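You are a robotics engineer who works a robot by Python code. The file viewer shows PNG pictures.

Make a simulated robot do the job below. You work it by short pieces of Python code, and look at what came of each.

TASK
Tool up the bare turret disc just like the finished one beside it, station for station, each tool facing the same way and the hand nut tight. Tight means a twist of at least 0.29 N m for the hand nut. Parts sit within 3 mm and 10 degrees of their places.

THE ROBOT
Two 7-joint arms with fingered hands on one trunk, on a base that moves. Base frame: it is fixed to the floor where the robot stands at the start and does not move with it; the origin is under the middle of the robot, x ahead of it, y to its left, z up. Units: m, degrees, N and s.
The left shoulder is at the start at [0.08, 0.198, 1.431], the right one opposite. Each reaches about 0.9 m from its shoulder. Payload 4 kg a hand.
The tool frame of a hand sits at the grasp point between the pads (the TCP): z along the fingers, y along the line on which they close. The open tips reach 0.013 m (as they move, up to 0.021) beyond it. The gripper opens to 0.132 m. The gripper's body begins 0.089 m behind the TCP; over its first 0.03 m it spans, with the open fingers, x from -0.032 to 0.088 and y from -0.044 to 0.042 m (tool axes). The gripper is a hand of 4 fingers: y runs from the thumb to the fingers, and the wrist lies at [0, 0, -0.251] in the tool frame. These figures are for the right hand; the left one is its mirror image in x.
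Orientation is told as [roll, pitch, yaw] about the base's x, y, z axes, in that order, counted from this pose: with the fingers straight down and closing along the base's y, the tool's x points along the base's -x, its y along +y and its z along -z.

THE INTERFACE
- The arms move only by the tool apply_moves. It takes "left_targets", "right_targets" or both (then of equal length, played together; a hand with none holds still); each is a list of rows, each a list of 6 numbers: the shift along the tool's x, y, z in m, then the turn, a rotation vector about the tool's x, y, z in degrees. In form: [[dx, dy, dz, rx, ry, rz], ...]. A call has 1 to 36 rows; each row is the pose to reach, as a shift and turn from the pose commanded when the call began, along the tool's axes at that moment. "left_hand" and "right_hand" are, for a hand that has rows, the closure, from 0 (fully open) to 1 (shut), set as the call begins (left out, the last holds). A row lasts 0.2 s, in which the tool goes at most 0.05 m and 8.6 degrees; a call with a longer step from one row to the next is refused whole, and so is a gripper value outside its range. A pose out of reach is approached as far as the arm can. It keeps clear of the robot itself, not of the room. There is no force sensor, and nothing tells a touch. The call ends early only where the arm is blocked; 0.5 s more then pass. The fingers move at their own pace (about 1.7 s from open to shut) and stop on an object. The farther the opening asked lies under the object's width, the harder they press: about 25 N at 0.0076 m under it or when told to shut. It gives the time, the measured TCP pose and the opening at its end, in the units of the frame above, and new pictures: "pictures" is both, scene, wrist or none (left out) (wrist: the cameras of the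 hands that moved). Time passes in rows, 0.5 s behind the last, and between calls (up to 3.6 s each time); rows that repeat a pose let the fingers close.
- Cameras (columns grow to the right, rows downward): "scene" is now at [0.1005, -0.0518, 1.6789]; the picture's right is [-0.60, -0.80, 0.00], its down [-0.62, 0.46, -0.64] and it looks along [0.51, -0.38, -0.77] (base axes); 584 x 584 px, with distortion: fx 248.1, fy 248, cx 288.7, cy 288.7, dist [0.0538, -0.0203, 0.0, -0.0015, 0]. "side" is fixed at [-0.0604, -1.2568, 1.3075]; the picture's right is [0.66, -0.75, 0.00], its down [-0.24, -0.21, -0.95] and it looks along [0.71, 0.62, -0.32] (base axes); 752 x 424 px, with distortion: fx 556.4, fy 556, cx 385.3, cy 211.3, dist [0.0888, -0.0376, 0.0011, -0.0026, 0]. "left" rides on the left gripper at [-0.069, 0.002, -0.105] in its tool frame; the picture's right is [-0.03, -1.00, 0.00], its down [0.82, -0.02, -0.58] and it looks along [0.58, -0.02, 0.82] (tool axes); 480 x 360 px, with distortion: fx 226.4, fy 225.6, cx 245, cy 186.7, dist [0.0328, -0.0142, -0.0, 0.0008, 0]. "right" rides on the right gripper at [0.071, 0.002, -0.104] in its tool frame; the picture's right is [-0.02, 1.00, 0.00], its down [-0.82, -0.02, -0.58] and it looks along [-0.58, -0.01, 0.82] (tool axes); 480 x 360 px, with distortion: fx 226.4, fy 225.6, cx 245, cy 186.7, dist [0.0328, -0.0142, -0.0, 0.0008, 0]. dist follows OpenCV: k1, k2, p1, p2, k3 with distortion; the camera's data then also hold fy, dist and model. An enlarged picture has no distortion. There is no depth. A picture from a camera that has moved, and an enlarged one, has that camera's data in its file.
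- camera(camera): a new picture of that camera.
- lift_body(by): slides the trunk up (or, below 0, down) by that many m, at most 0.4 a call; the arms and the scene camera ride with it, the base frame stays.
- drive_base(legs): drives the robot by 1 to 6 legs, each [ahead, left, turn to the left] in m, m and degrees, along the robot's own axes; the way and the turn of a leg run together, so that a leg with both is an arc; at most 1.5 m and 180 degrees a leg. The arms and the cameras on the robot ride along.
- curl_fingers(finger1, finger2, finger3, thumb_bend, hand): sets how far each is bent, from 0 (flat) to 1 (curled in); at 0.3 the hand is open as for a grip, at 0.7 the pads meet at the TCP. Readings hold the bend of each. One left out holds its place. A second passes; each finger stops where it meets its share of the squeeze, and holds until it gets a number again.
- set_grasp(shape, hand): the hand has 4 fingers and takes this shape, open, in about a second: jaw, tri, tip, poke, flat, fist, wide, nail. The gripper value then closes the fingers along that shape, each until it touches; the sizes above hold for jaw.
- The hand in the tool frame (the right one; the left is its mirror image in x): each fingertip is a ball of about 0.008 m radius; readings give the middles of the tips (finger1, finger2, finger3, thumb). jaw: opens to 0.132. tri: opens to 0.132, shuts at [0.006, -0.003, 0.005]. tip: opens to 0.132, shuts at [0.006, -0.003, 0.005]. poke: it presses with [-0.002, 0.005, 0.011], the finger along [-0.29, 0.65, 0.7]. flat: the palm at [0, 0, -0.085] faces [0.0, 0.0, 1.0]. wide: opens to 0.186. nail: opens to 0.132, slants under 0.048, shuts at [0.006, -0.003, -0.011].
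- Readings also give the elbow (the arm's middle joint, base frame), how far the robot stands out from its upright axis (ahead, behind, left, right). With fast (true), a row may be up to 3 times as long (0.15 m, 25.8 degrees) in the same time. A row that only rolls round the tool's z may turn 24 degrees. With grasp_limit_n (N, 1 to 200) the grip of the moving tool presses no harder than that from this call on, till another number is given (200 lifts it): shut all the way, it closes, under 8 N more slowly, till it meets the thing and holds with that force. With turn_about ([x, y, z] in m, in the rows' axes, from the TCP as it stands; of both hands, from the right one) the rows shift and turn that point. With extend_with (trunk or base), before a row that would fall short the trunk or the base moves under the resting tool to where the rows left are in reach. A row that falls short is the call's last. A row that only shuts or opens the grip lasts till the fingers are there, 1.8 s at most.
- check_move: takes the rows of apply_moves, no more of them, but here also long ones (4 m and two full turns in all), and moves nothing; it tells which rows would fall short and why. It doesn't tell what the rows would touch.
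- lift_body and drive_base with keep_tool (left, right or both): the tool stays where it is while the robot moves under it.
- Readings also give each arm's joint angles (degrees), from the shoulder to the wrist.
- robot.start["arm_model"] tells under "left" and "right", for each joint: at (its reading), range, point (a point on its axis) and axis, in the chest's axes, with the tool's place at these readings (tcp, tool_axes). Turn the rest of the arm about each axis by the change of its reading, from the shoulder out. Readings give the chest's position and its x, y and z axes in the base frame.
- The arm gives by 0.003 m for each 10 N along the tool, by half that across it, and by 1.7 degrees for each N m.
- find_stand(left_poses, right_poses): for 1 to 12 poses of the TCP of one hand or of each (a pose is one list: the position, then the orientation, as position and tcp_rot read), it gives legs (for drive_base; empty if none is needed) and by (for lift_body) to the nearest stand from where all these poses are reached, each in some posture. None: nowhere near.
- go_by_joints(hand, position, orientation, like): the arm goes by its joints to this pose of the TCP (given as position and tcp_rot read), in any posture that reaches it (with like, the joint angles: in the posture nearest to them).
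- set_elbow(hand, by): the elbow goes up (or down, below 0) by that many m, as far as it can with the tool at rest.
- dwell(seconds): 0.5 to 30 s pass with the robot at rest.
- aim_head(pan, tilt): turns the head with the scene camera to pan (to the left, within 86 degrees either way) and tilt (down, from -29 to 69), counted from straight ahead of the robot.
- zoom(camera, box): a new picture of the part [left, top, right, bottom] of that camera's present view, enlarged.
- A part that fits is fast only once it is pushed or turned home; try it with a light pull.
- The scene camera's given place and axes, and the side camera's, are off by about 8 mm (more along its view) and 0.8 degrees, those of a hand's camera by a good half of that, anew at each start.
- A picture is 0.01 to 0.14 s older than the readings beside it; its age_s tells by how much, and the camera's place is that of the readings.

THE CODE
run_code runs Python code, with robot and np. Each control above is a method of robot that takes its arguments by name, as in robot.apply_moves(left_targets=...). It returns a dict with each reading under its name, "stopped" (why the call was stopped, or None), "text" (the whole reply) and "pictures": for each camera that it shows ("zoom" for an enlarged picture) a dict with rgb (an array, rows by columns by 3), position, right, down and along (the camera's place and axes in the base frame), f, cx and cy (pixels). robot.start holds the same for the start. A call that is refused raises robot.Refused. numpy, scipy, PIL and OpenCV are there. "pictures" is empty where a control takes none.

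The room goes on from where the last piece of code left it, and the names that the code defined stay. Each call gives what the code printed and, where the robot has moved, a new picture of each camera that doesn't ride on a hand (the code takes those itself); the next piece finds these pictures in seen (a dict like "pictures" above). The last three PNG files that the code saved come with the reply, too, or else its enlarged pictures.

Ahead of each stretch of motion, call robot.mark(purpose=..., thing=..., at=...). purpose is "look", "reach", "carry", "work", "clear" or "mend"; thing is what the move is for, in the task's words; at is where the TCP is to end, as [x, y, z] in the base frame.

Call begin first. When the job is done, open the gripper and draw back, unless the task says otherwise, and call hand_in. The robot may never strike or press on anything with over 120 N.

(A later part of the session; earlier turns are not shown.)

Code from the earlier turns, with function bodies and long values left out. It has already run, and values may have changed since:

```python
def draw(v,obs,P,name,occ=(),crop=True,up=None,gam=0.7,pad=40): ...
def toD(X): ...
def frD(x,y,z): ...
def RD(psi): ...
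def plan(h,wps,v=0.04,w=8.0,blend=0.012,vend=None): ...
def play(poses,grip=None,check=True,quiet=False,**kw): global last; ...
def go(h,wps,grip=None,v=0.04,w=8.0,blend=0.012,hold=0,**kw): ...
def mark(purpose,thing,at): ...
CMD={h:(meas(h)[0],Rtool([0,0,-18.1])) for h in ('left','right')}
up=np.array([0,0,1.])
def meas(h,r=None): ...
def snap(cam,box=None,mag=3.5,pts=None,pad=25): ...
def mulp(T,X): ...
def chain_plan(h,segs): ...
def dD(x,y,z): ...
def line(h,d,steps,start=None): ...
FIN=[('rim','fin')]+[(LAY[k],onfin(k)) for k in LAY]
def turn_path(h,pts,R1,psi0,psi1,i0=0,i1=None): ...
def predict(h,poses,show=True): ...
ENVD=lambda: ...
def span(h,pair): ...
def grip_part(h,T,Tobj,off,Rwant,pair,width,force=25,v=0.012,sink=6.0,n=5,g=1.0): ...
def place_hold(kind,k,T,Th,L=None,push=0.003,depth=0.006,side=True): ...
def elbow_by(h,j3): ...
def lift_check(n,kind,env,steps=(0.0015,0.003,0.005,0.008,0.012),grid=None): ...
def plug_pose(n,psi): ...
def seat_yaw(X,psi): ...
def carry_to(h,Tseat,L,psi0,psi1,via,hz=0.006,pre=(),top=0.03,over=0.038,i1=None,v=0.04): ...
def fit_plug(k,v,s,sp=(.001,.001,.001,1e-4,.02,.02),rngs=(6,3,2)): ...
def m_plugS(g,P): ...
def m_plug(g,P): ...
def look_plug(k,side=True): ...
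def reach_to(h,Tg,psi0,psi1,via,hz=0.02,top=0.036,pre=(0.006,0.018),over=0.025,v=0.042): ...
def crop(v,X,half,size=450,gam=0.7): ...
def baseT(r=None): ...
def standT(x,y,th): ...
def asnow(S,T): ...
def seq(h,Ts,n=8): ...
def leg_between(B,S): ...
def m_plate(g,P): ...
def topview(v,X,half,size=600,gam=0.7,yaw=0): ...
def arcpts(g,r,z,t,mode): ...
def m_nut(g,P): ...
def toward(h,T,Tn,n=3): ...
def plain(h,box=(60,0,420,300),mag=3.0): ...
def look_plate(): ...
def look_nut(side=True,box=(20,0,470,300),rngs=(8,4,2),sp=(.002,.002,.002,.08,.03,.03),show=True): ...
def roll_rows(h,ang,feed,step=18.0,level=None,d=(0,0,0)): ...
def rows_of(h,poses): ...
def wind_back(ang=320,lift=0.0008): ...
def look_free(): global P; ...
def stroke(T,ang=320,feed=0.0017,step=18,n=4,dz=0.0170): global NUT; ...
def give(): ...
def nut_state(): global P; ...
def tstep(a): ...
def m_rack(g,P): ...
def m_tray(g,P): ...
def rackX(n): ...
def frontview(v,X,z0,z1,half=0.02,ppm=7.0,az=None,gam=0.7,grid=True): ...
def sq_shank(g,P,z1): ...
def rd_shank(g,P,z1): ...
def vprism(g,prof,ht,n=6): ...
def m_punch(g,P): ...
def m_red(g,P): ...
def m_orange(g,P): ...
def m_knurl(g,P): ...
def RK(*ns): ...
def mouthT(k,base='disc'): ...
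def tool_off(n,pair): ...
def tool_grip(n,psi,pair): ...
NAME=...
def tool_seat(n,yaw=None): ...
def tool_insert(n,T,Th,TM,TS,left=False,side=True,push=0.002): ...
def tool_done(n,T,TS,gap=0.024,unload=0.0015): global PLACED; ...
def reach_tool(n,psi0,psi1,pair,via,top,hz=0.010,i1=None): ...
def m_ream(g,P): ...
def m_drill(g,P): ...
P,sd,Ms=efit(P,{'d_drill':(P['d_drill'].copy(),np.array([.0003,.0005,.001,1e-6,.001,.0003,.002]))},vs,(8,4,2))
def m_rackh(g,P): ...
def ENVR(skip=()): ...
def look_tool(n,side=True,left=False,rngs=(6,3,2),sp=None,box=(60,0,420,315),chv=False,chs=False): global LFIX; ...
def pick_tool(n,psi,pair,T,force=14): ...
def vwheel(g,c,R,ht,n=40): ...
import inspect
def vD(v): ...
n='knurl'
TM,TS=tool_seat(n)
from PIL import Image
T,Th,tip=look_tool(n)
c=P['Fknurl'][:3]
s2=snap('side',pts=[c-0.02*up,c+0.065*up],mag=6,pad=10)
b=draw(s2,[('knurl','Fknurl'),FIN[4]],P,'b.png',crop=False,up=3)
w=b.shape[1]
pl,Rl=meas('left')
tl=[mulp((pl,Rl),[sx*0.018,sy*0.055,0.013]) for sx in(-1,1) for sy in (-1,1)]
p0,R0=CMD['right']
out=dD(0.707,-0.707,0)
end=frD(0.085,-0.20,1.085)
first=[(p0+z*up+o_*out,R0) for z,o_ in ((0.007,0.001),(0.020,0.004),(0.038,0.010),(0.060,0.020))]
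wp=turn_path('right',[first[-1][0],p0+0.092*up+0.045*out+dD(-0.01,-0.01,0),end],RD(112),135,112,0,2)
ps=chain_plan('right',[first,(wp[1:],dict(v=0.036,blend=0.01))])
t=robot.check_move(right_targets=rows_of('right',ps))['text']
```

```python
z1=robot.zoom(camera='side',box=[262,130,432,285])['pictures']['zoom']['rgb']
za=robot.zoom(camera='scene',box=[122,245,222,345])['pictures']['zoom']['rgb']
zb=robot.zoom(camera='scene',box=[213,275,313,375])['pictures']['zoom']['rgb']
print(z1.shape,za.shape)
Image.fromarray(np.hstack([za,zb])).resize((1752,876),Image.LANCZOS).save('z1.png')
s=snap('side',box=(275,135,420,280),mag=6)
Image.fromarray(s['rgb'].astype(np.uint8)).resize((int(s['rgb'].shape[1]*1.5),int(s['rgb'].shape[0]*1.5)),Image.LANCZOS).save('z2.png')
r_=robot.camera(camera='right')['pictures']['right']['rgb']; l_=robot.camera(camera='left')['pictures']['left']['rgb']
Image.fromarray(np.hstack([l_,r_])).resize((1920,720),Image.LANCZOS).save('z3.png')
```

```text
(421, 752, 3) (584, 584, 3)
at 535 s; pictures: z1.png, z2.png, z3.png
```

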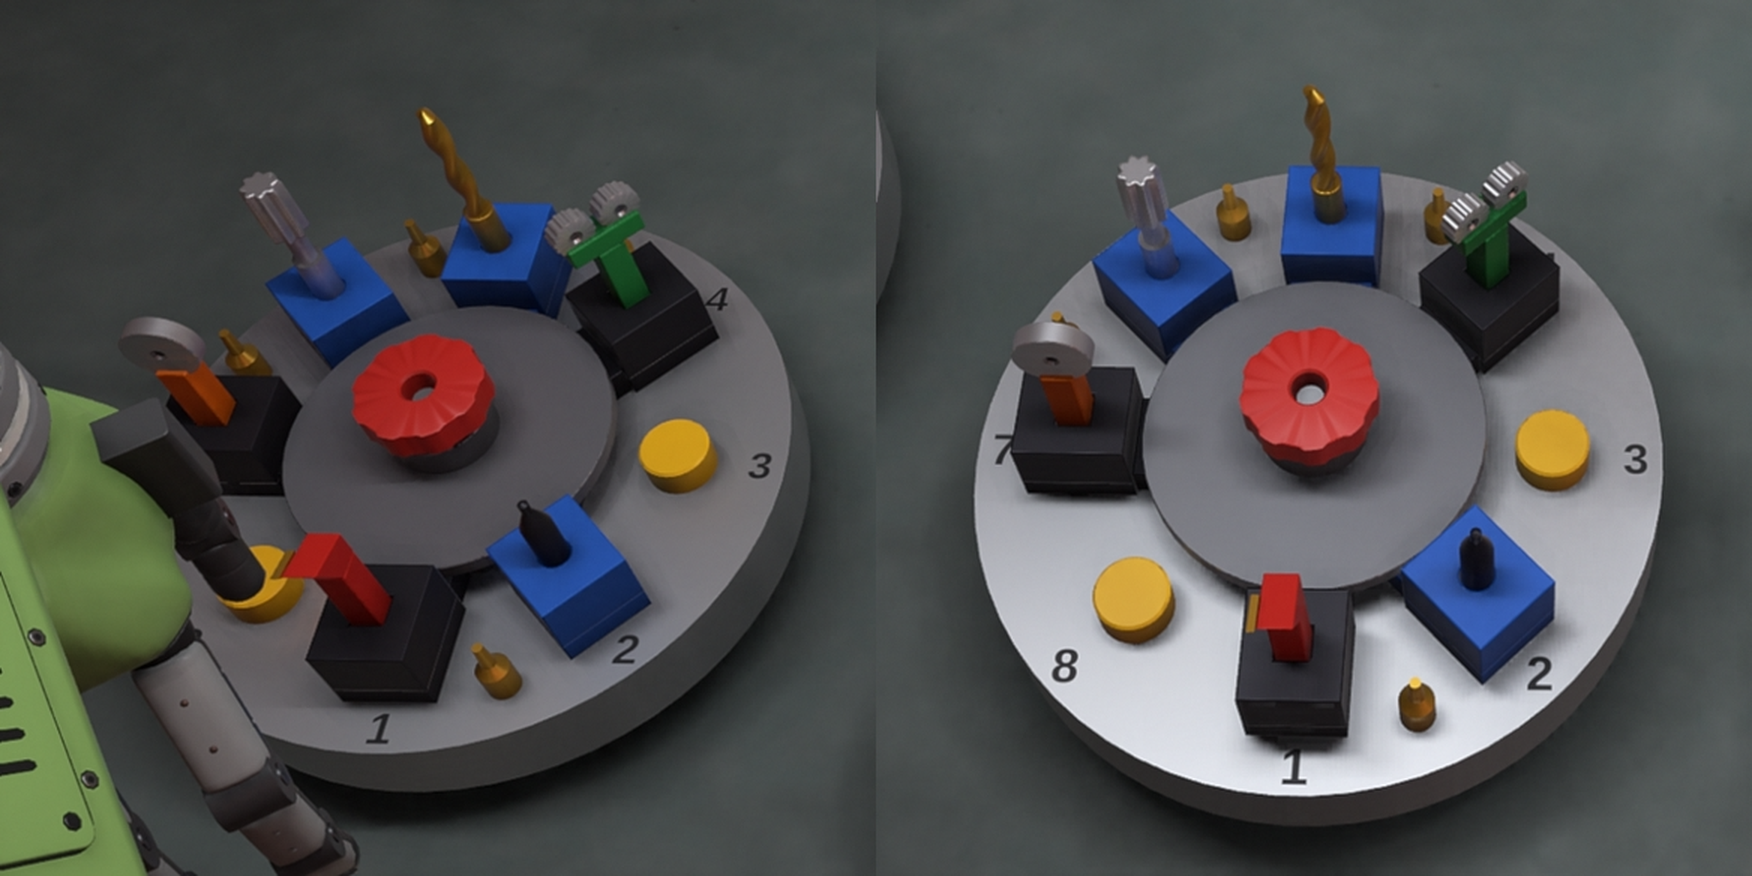

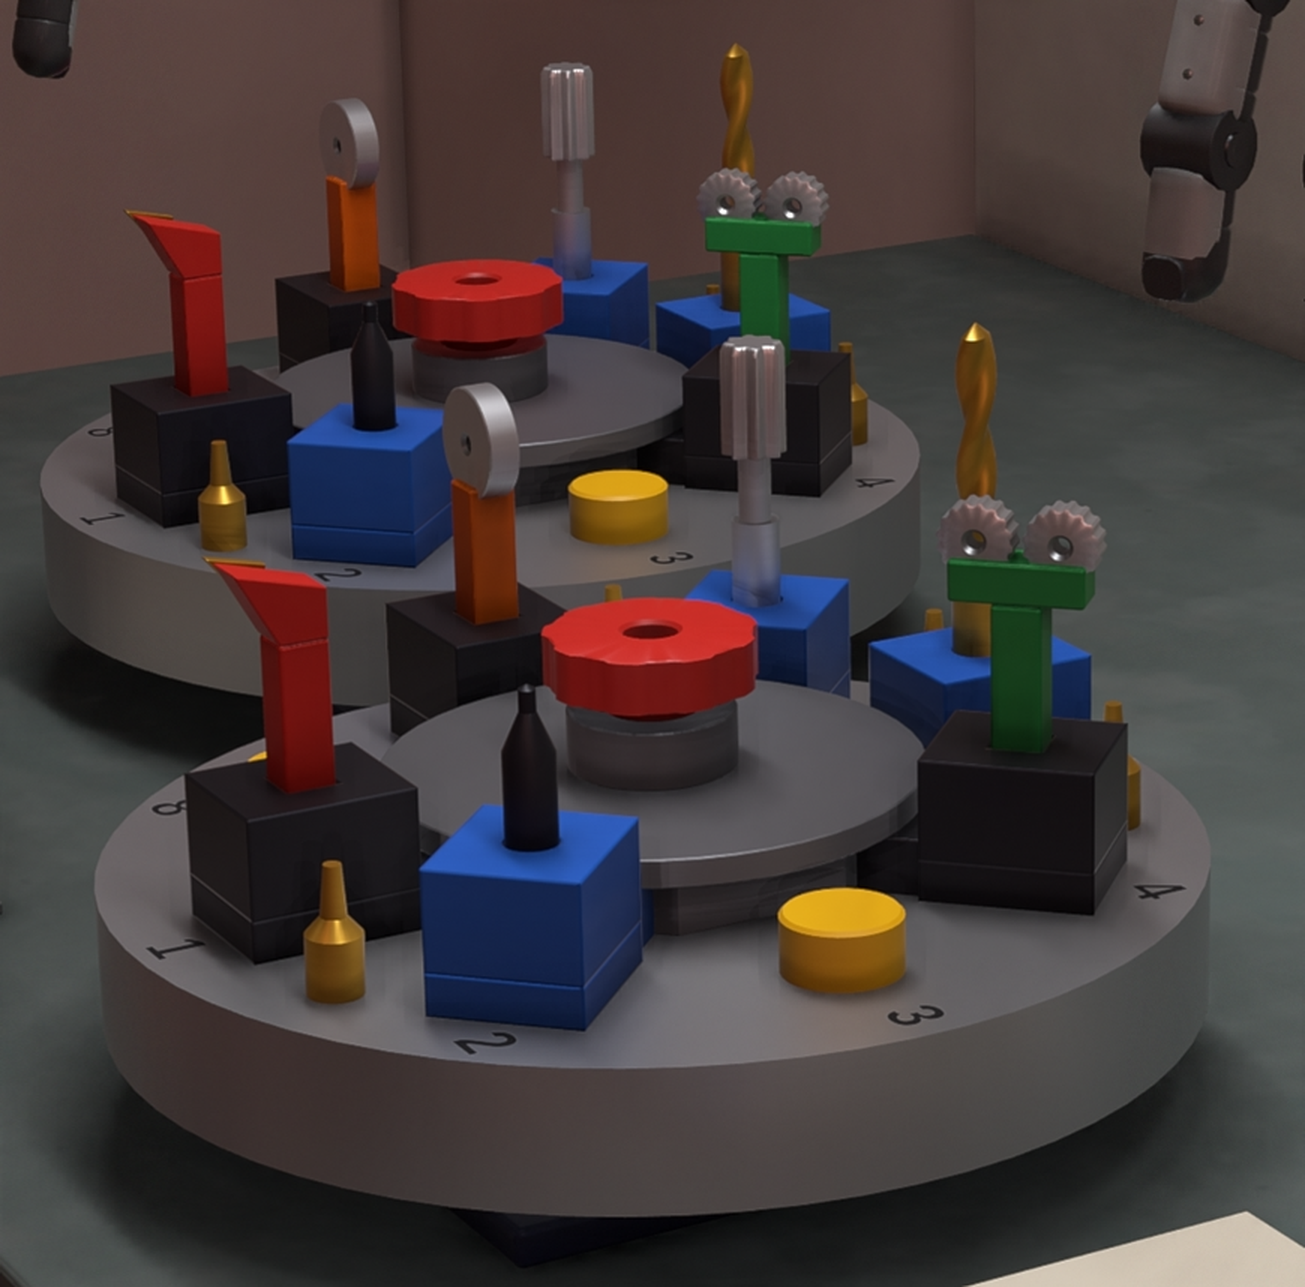

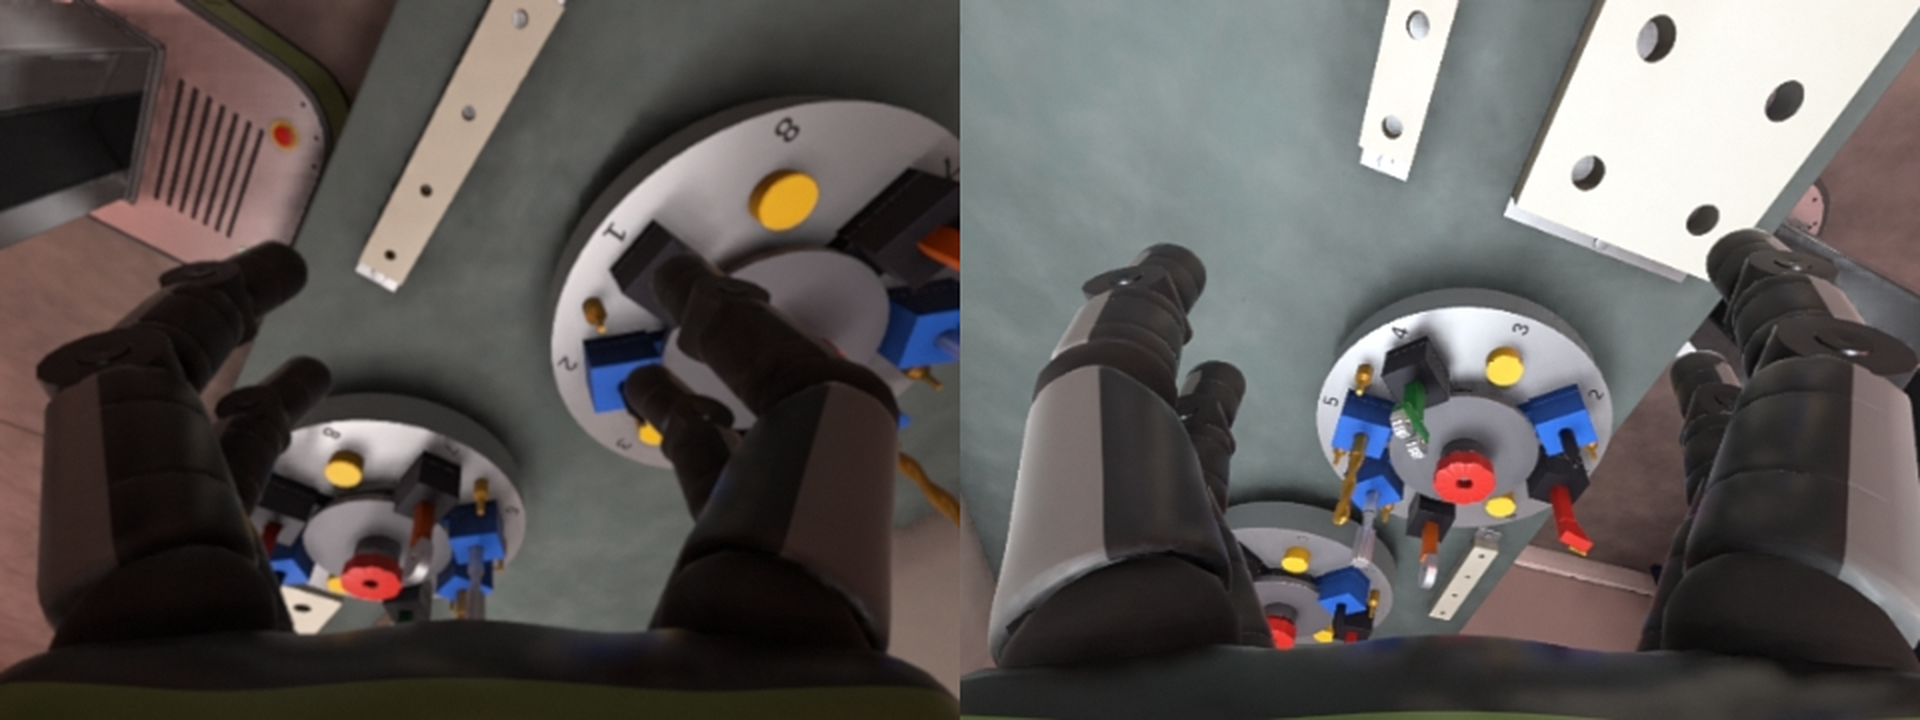

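```python
env=ENVD()
pts=[frD(x,y,z) for x in (-0.13,0.13) for y in (-0.13,0.13) for z in (0.88,)]+[frD(0.088,0,1.015)]
s=snap('side',box=(283,165,418,275),mag=6); 
sc=snap('scene',box=(220,280,310,372),mag=6)
a=draw(s,env,P,'a.png',crop=False,up=2); b=draw(sc,env,P,'b.png',crop=False,up=2)
Image.fromarray(a).save('z1.png'); Image.fromarray(b).save('z2.png'); print(a.shape,b.shape)
print('nut',P['nut'][:3],'fnut',P['fnut'][:3],'plate',P['plate'][:3],'fplate',P['fplate'][:3])
```

```text
(1302, 1622, 3) (1168, 1168, 3)
nut [ 0.6992 -0.4863  0.9312] fnut [ 0.9006 -0.2142  0.9313] plate [ 0.6995 -0.4864  0.91  ] fplate [ 0.8988 -0.2158  0.9097]
at 535 s; pictures: b.png, z1.png, z2.png
```

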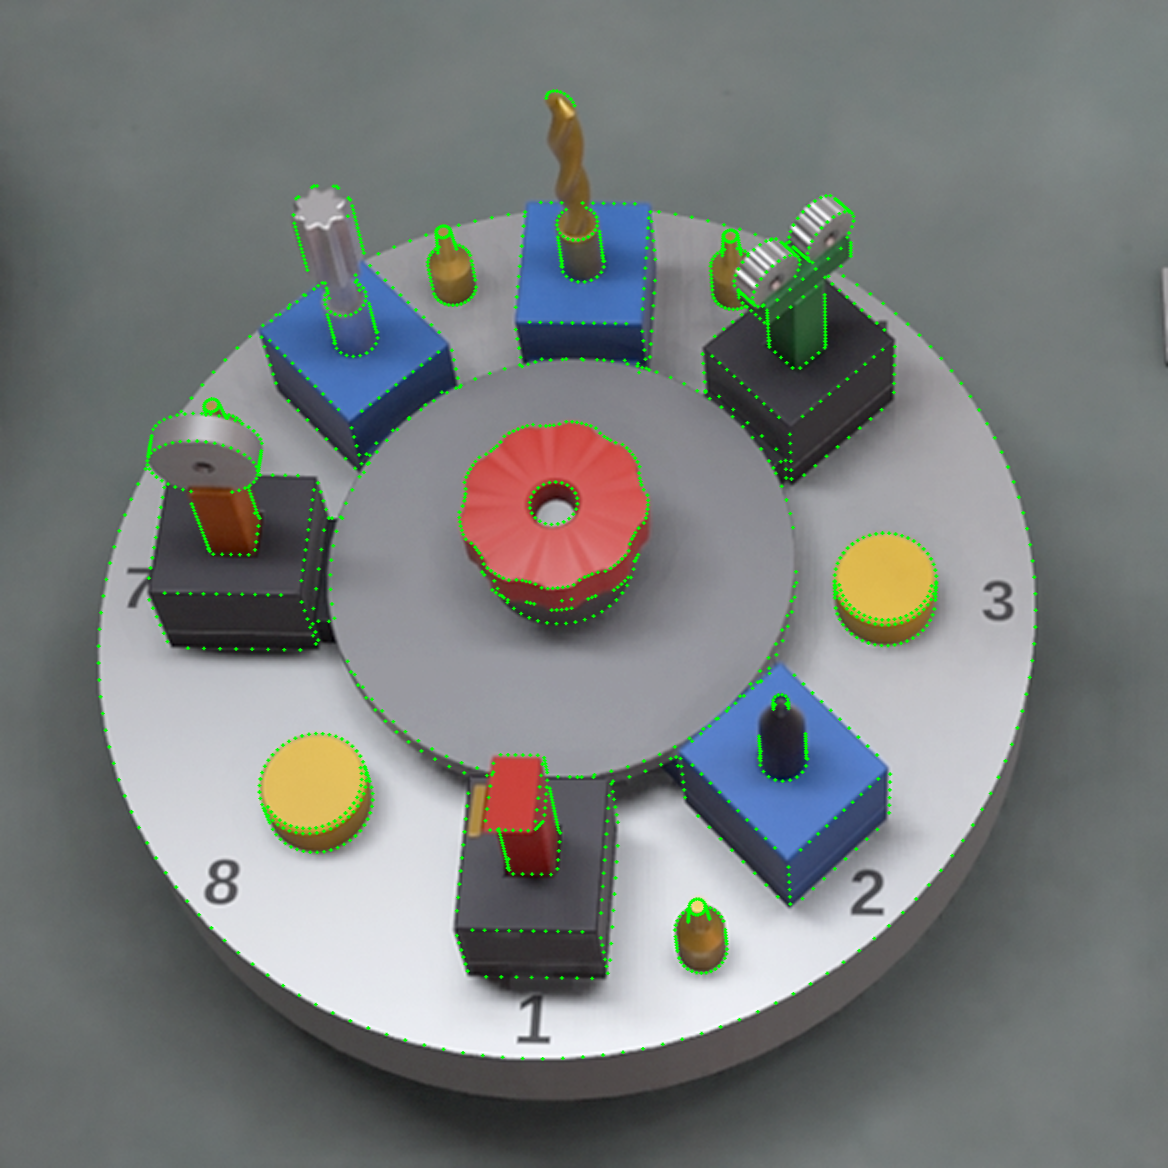

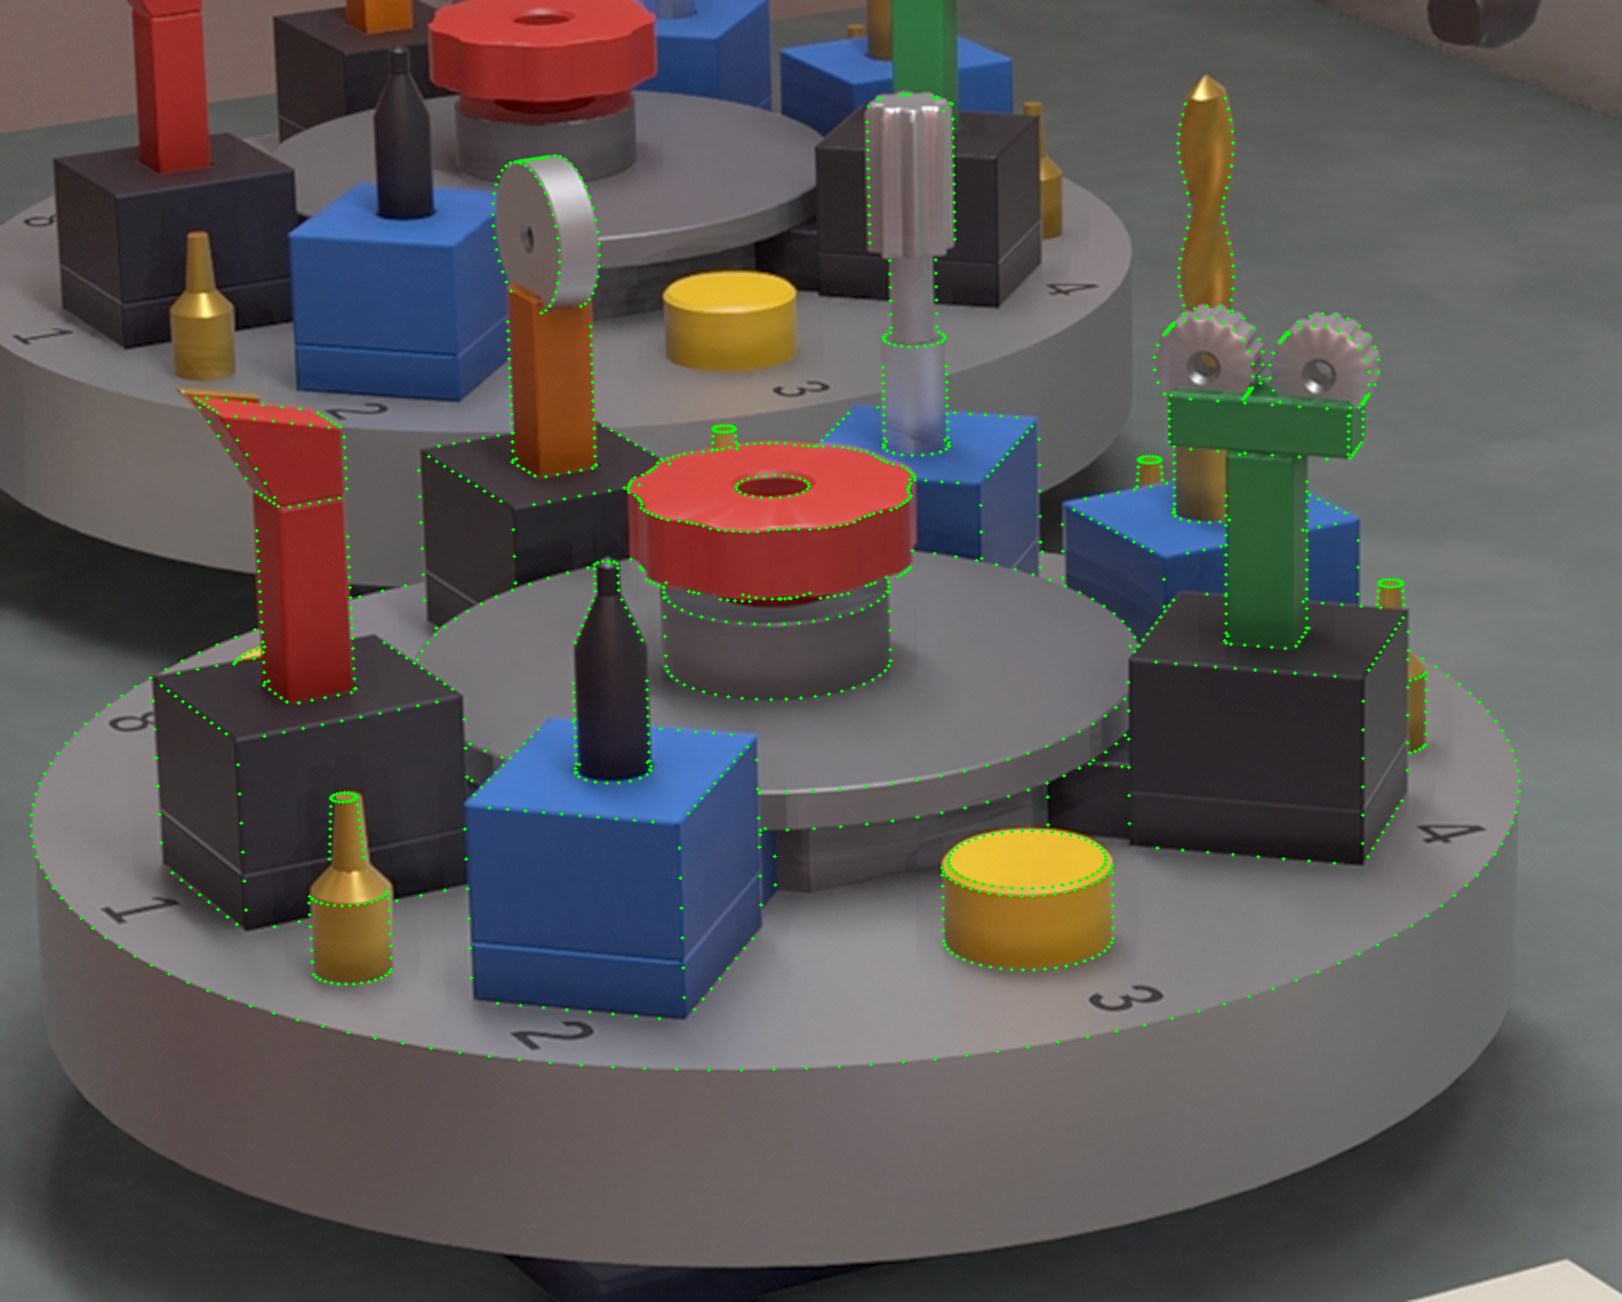

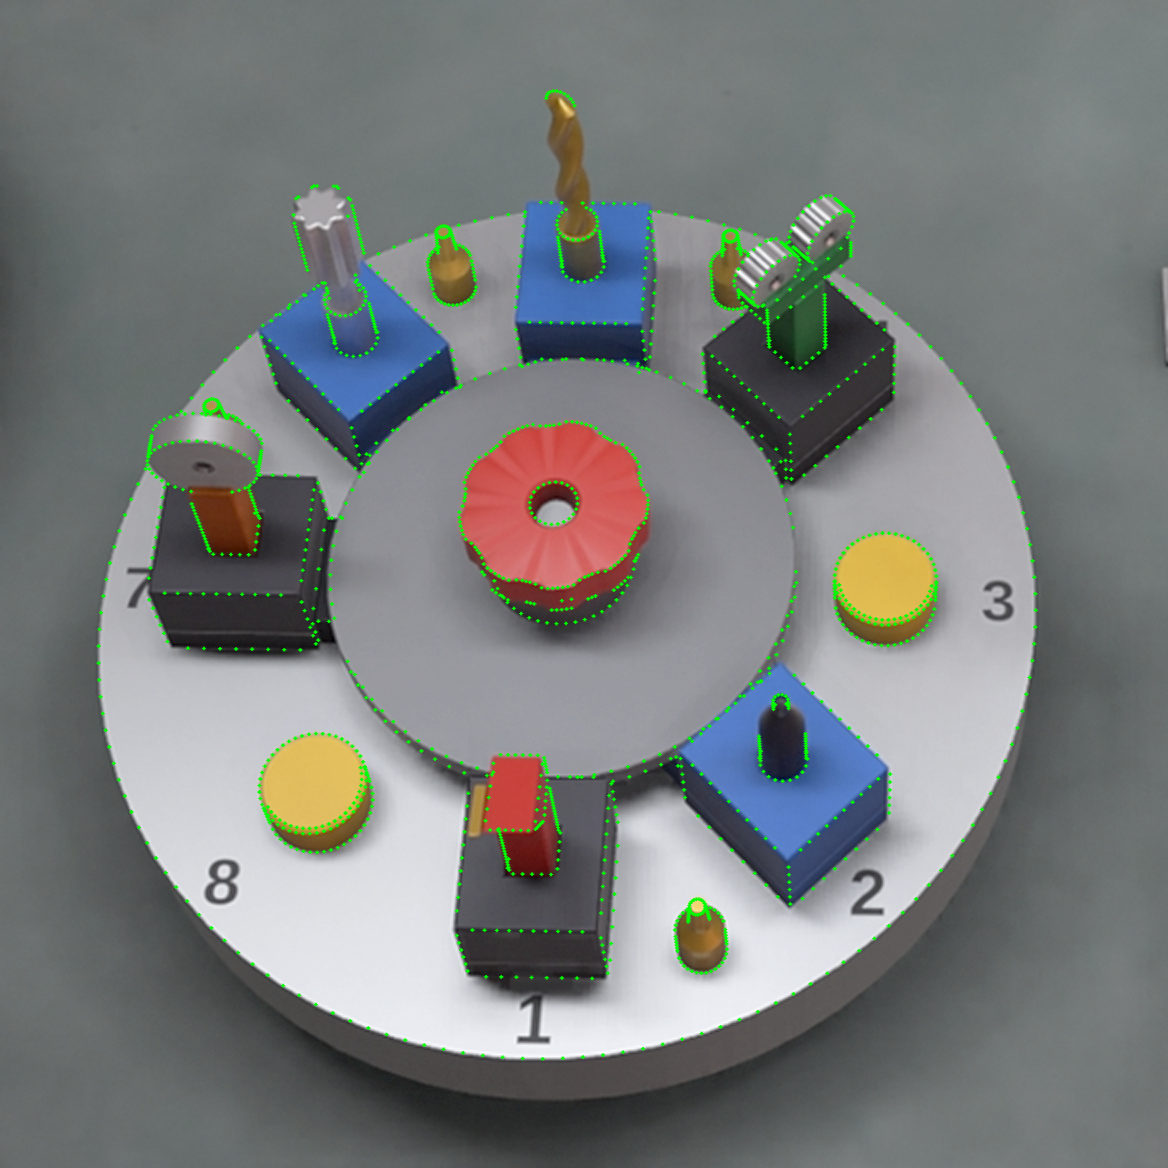

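Request:
hand_in()

```text
Handed in.
```

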